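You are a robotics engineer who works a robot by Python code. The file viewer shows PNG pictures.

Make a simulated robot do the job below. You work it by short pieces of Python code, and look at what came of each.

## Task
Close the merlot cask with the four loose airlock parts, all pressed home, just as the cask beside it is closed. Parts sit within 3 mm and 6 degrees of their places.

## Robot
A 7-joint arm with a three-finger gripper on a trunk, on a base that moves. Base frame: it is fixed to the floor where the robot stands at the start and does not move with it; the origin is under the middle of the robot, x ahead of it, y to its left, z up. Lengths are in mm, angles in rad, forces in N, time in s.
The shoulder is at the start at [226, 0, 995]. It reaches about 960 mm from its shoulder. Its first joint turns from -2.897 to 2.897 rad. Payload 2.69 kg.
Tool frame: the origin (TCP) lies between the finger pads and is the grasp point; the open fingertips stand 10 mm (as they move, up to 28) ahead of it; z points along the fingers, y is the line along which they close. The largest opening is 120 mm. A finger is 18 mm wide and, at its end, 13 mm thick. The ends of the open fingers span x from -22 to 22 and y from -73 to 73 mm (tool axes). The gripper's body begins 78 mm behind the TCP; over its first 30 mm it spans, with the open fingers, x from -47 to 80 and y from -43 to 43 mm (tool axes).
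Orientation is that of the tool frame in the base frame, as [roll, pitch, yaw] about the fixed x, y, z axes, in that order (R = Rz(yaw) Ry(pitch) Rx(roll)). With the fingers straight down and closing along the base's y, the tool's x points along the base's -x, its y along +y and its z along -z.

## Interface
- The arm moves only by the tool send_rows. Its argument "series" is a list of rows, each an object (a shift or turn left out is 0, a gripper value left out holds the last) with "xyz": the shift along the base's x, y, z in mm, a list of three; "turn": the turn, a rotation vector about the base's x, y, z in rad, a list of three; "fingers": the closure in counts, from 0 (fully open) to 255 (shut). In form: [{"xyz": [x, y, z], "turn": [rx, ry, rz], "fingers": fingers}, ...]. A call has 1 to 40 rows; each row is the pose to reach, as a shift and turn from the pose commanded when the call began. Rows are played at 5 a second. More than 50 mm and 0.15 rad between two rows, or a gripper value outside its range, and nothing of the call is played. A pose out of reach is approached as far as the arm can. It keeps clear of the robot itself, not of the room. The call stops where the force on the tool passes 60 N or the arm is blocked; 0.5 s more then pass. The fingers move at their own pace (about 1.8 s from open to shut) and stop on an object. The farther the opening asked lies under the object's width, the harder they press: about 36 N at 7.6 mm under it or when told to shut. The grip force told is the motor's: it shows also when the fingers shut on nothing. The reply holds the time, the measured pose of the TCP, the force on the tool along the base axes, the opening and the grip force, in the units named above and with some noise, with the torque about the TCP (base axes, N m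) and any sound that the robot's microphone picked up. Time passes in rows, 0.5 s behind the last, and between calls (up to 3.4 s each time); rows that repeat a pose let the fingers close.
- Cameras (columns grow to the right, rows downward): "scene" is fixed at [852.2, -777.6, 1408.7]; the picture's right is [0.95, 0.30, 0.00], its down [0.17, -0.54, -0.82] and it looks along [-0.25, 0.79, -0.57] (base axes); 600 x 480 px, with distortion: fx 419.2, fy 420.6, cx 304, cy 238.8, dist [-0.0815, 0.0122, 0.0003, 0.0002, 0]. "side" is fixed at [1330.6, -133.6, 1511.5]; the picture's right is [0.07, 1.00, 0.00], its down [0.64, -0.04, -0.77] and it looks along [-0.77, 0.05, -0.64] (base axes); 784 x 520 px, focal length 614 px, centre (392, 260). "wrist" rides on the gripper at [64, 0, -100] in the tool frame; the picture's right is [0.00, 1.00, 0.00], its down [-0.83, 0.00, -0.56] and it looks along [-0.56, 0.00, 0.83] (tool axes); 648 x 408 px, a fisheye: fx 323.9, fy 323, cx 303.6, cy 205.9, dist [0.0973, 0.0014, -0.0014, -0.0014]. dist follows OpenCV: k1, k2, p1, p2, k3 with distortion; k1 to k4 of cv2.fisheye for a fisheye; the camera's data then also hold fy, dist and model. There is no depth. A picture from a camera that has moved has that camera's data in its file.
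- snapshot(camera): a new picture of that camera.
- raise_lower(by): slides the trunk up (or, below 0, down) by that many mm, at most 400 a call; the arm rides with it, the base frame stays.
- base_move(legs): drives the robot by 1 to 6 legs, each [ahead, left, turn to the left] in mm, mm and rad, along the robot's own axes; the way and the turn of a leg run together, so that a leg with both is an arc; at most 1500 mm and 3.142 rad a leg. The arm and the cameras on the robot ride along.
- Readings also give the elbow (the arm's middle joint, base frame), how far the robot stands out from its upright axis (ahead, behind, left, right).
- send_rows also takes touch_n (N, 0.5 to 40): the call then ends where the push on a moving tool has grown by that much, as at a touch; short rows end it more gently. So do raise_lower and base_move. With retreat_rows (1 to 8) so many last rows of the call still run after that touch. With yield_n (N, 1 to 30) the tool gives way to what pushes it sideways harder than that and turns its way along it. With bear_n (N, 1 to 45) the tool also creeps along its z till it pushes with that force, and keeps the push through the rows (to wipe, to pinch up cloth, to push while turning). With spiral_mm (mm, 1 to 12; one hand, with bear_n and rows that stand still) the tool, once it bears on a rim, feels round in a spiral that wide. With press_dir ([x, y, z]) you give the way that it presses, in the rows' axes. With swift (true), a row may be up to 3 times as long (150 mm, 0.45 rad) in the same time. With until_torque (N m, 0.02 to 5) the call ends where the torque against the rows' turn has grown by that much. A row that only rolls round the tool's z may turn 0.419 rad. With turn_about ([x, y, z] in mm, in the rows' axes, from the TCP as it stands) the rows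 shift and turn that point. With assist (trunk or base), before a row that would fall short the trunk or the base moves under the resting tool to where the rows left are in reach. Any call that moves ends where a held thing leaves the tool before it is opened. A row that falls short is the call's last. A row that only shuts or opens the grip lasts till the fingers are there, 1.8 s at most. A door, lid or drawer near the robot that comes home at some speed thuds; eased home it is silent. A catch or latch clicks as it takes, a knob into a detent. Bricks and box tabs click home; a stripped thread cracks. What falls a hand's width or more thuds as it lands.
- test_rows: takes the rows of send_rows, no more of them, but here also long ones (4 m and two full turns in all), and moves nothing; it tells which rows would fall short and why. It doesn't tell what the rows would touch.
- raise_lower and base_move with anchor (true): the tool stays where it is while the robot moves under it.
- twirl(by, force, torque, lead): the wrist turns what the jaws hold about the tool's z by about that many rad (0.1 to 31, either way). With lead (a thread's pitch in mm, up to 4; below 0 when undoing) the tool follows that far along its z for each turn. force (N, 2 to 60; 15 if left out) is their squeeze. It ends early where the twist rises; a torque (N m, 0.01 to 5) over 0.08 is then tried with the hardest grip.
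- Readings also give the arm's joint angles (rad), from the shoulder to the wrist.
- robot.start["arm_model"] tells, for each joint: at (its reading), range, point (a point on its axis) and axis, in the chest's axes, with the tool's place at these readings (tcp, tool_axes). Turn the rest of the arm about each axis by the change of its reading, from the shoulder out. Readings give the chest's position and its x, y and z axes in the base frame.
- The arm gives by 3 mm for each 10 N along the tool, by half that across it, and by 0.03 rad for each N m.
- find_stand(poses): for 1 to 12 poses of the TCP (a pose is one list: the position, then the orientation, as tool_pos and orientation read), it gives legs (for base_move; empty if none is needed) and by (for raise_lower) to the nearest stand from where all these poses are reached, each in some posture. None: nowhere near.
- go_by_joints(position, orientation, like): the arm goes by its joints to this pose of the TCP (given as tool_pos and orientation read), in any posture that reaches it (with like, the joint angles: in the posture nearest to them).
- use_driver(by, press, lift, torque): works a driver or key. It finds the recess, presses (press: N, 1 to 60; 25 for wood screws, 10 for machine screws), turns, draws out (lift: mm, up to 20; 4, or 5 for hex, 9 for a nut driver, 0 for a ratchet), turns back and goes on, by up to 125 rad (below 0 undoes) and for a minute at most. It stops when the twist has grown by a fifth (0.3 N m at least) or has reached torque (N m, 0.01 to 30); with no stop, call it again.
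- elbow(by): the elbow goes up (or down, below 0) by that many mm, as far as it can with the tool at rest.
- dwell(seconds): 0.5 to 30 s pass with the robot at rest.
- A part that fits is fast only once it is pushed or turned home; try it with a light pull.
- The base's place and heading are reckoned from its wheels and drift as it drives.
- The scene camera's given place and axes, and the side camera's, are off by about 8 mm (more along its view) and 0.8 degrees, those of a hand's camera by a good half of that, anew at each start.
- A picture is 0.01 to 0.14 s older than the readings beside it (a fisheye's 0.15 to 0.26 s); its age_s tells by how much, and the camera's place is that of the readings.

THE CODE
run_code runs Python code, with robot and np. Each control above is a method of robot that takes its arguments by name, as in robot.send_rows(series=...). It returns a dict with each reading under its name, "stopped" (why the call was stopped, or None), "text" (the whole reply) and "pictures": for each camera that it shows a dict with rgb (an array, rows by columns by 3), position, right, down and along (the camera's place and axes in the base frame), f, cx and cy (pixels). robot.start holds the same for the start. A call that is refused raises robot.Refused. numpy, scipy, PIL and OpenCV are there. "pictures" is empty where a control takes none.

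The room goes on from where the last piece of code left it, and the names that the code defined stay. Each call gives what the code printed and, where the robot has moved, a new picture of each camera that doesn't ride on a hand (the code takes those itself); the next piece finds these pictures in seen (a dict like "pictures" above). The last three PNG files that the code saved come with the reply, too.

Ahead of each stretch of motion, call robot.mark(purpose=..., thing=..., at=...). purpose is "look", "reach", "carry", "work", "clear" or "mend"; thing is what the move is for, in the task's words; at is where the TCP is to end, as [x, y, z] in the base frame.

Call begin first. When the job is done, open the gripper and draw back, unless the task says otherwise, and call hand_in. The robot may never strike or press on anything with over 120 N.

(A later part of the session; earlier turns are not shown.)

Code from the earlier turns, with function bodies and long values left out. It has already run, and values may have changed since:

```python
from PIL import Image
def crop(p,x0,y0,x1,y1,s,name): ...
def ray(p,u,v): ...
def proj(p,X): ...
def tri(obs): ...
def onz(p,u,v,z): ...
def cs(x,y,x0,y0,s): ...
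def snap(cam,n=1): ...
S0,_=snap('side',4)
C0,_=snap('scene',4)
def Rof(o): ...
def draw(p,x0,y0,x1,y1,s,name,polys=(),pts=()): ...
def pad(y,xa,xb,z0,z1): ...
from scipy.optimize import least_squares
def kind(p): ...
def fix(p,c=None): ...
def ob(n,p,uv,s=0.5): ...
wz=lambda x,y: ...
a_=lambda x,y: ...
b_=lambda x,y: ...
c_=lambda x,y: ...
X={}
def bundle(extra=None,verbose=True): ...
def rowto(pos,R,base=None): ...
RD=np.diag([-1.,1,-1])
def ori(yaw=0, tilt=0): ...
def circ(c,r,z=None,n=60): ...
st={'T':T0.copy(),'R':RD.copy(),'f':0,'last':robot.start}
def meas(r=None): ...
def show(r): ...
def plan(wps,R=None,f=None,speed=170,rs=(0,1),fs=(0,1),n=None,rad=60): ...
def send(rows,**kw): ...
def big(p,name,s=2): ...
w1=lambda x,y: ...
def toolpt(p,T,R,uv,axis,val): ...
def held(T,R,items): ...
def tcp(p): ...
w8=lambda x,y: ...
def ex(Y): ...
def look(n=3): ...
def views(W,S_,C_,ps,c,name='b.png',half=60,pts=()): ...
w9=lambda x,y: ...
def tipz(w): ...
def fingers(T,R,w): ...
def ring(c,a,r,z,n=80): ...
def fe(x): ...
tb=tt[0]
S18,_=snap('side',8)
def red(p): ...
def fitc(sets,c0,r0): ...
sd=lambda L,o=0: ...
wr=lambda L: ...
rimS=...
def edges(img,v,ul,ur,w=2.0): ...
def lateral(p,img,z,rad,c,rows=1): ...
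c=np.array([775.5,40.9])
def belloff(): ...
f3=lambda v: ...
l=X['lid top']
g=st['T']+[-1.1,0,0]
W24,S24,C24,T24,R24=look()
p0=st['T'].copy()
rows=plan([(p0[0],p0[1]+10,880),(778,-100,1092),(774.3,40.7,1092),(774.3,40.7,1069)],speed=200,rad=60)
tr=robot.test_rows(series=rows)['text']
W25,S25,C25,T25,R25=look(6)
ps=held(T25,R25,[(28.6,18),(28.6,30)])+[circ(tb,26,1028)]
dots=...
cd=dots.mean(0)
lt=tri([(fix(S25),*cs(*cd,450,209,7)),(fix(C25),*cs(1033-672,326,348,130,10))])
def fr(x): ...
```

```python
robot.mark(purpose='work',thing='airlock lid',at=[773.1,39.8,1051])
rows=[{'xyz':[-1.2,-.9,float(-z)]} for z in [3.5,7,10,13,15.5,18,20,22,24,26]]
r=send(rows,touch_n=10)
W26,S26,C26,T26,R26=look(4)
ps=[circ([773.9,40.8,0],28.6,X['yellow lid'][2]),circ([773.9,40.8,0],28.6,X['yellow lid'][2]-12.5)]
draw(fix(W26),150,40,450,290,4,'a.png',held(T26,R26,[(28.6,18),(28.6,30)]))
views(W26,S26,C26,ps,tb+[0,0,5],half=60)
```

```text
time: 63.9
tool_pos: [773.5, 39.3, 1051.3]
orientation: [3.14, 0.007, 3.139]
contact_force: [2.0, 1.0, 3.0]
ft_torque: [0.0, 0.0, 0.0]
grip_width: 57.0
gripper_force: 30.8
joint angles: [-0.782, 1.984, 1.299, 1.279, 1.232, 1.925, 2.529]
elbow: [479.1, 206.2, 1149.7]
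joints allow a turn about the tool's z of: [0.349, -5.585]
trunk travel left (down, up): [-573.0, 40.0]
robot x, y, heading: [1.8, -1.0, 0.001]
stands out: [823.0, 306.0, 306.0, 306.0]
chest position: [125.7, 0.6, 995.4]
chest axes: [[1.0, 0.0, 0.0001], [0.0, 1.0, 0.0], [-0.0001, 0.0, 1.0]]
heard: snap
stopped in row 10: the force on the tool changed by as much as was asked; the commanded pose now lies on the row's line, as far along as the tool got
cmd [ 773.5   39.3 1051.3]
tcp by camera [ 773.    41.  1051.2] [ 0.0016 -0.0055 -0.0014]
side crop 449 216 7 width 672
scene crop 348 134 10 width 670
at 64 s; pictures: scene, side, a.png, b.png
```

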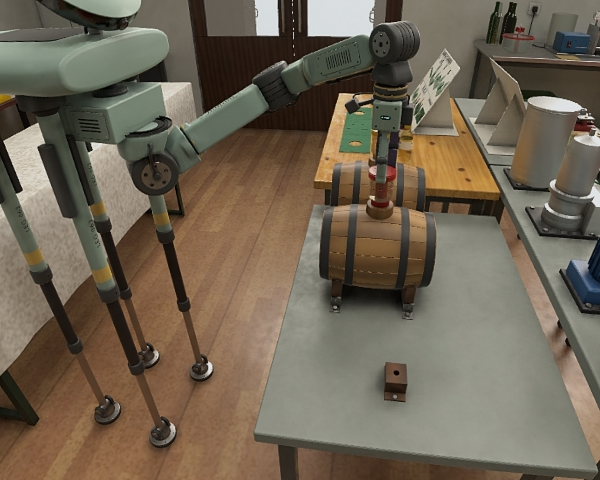

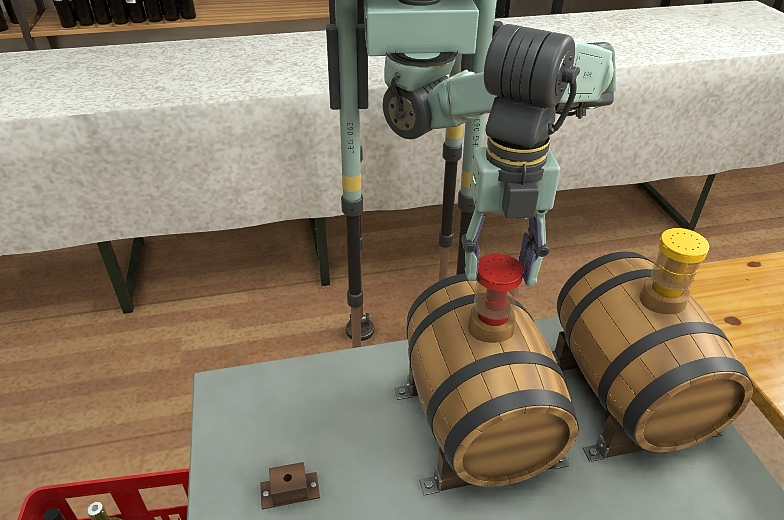

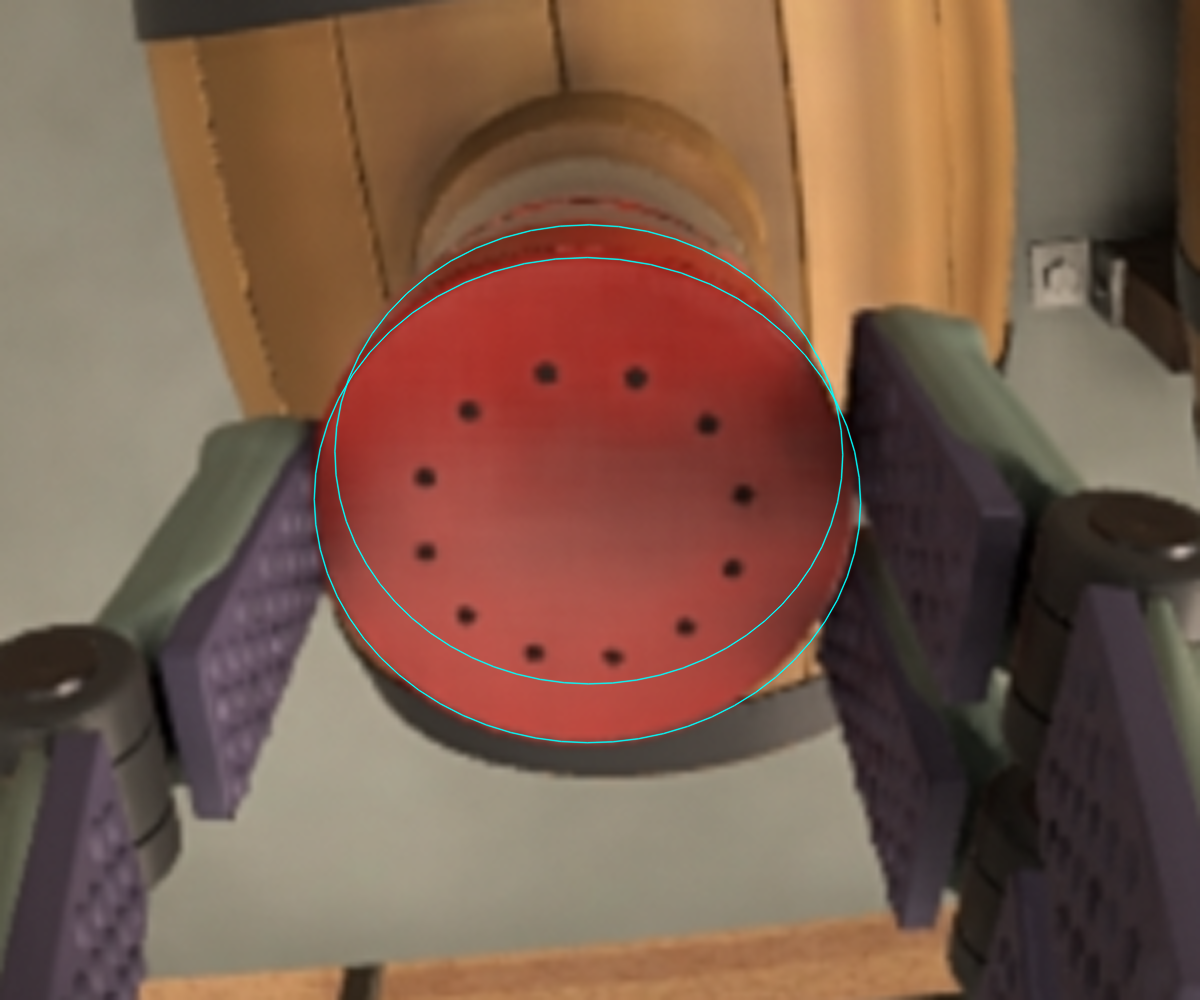

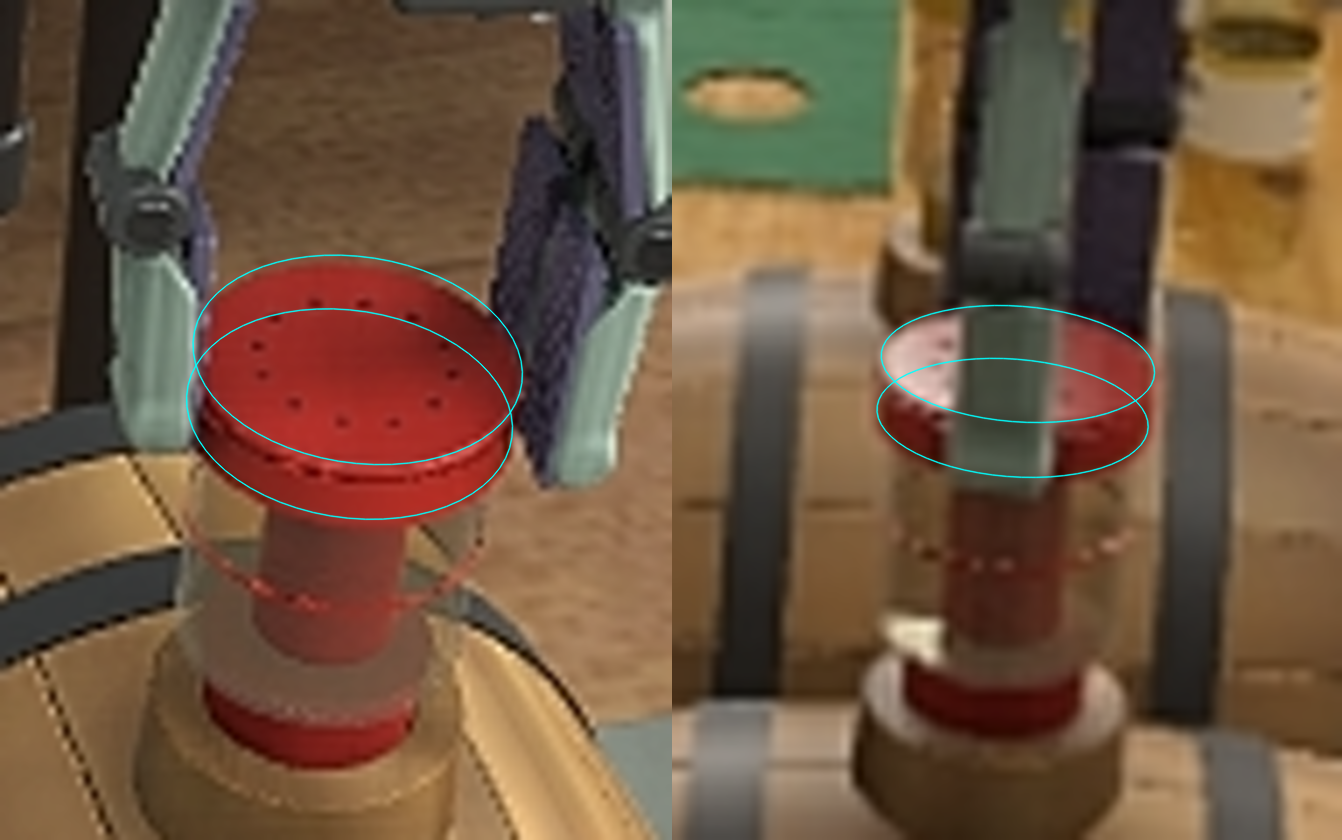

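```python
st['T']=np.array([773.1,39.8,1051.]);st['R']=RD.copy()
robot.mark(purpose='clear',thing='airlock lid',at=[660,10,1120])
st['f']=100
rows=[{'xyz':[0,0,0],'fingers':100}]+plan([(773,40,1115),(660,10,1120)],f=0,speed=150,rad=35,fs=(0,.9))
r=send(rows)
W27,S27,C27,T27,R27=look(6)
belloff()
Image.fromarray(np.hstack([draw(S27,455,235,545,350,8,None),draw(S27,635,215,725,330,8,None)])).save('a.png')
crop(C27,350,115,415,225,9,'b.png')
big(W27,'c.png')
```

```text
time: 66.1
tool_pos: [660.9, 10.5, 1121.4]
orientation: [-3.14, 0.005, 3.138]
contact_force: [0.1, 0.7, 0.6]
ft_torque: [0.01, -0.01, 0.01]
grip_width: 119.7
gripper_force: 0.1
joint angles: [-0.965, 2.1, 1.089, 1.555, 0.998, 1.986, 2.297]
elbow: [425.9, 233.3, 1188.7]
joints allow a turn about the tool's z of: [0.698, -5.236]
trunk travel left (down, up): [-573.0, 40.0]
robot x, y, heading: [1.8, -1.0, 0.001]
stands out: [710.0, 306.0, 306.0, 306.0]
chest position: [125.8, 0.6, 995.3]
chest axes: [[1.0, 0.0, 0.0001], [0.0, 1.0, 0.0001], [-0.0001, -0.0001, 1.0]]
cmd [ 660.   10. 1120.]
tcp by camera [ 660.2    9.3 1120.9] [-0.0007 -0.0052 -0.0014]
scene [0.2, 0.38, -0.38, -1.04]
side [-0.12, 0.7, -0.73, 1.86]
at 66 s; pictures: scene, side, a.png, b.png, c.png
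```

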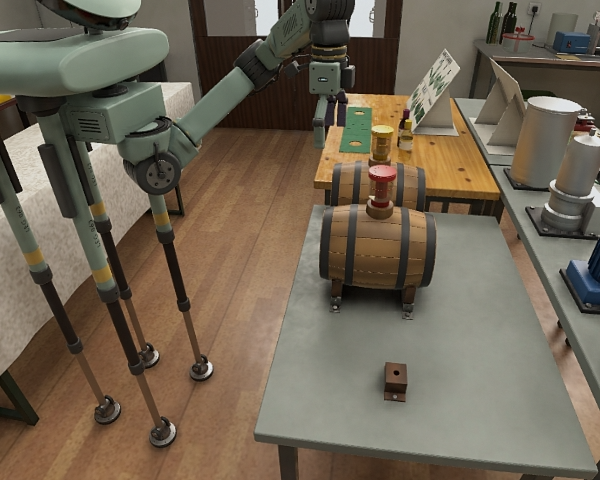

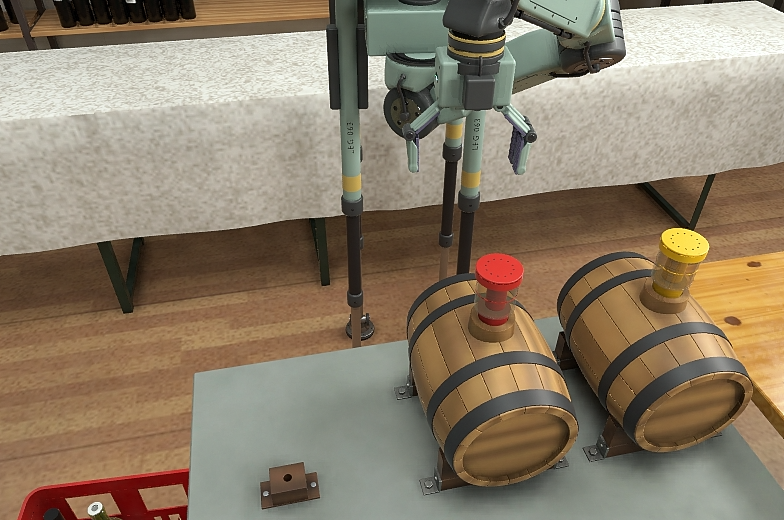

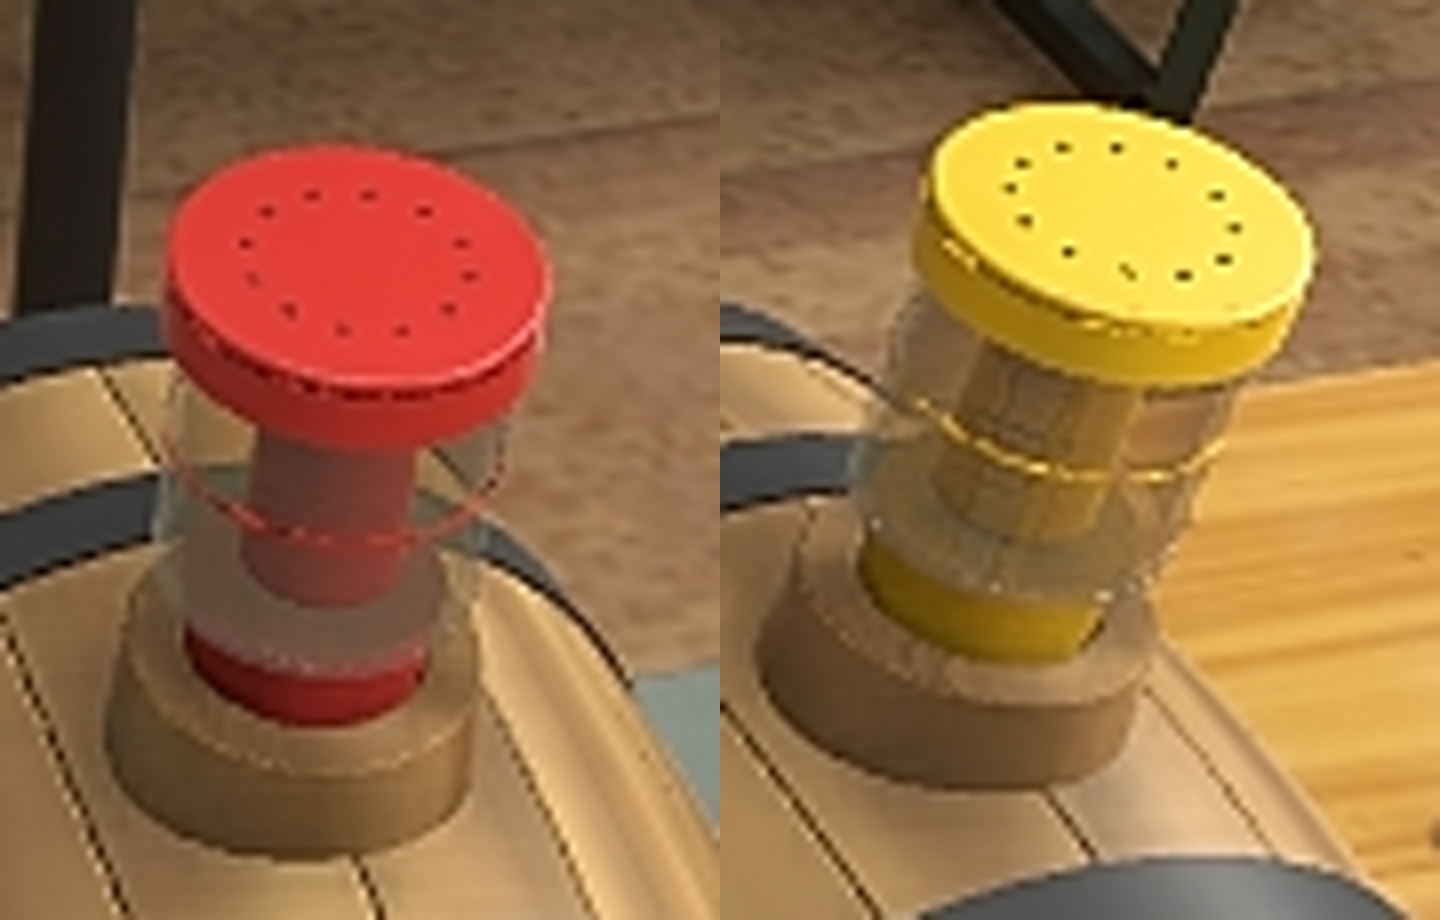

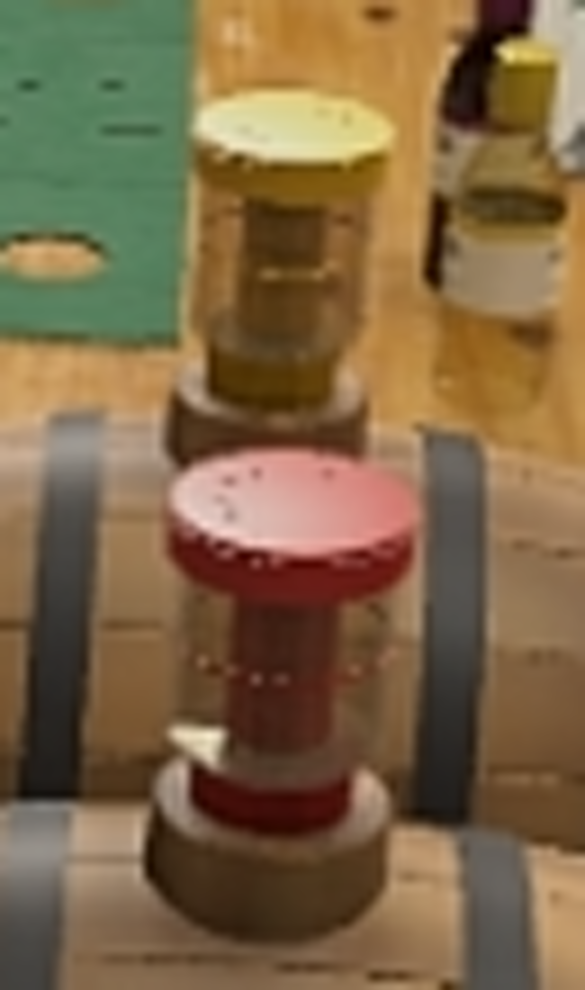

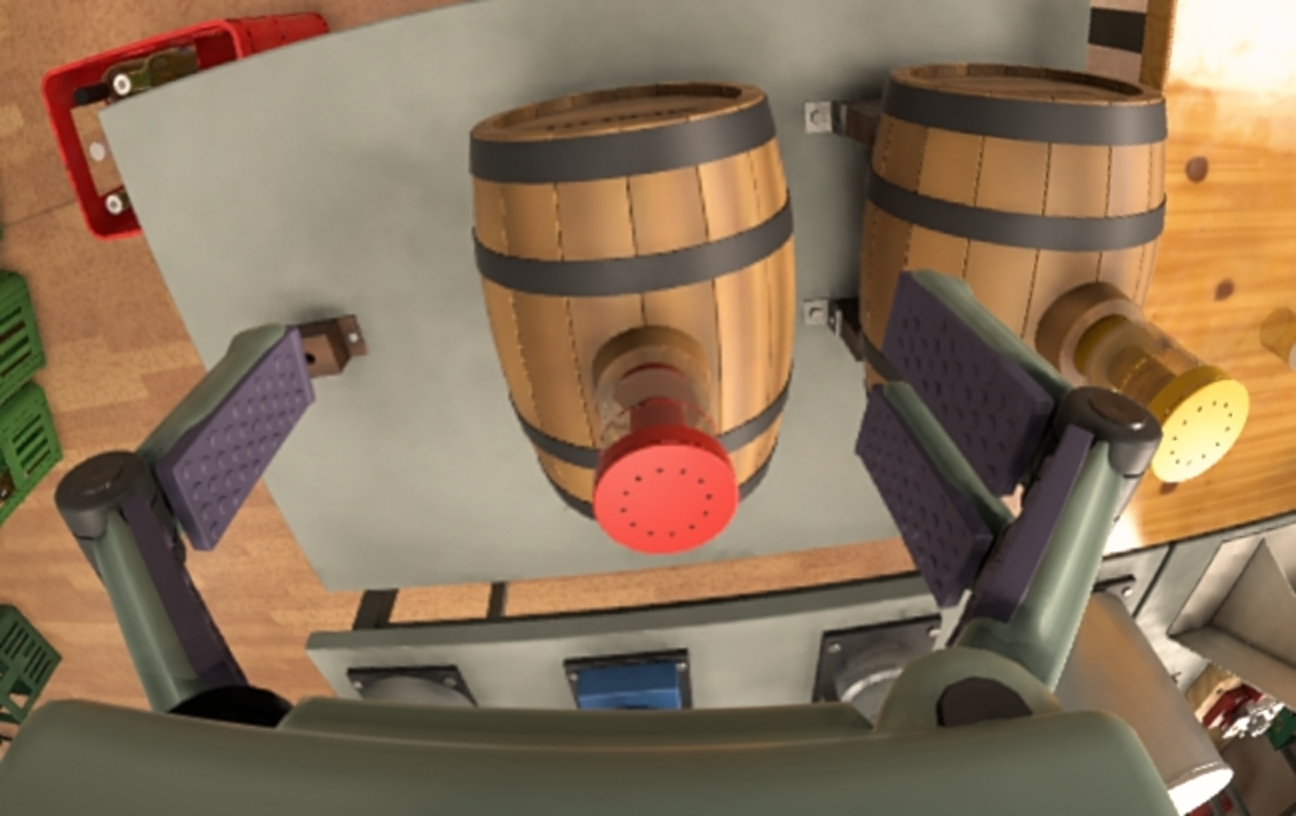

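```python
red_top=tri([(fix(S27),*cs(357,262,455,235,8)),(fix(C27),*cs(293,502,350,115,9))])
yel_top=tri([(fix(S27),*cs(1123-720,211,635,215,8)),(fix(C27),*cs(294,127,350,115,9))])
col=tri([(fix(S0),*cs(452,220,380,260,4)),(fix(C0),*cs(641,107,300,190,8))])
print('red lid',red_top,'yellow lid',yel_top,'collar',col,'lid - collar',red_top[0]-col[0])
print('wrist+side',tri([(fix(S27),*cs(357,262,455,235,8)),(fix(W27),*cs(665,503,0,0,2))]),tri([(fix(S27),*cs(1123-720,211,635,215,8)),(fix(W27),*cs(1201,432,0,0,2))]))
```

```text
red lid (array([ 774.2,   40.5, 1031.3]), [0.0, 0.0]) yellow lid (array([ 738.9,  291.1, 1032.2]), [0.3, 0.3]) collar (array([776.1,  40.6, 952.5]), [0.2, 0.2]) lid - collar [-1.9 -0.1 78.8]
wrist+side (array([ 772.8,   38.9, 1029.9]), [2.0, 2.0]) (array([ 737.2,  291.8, 1030.4]), [0.9, 0.9])
at 66 s; pictures: none, as the robot has not moved
```

Request:
hand_in()

```text
Handed in.
```

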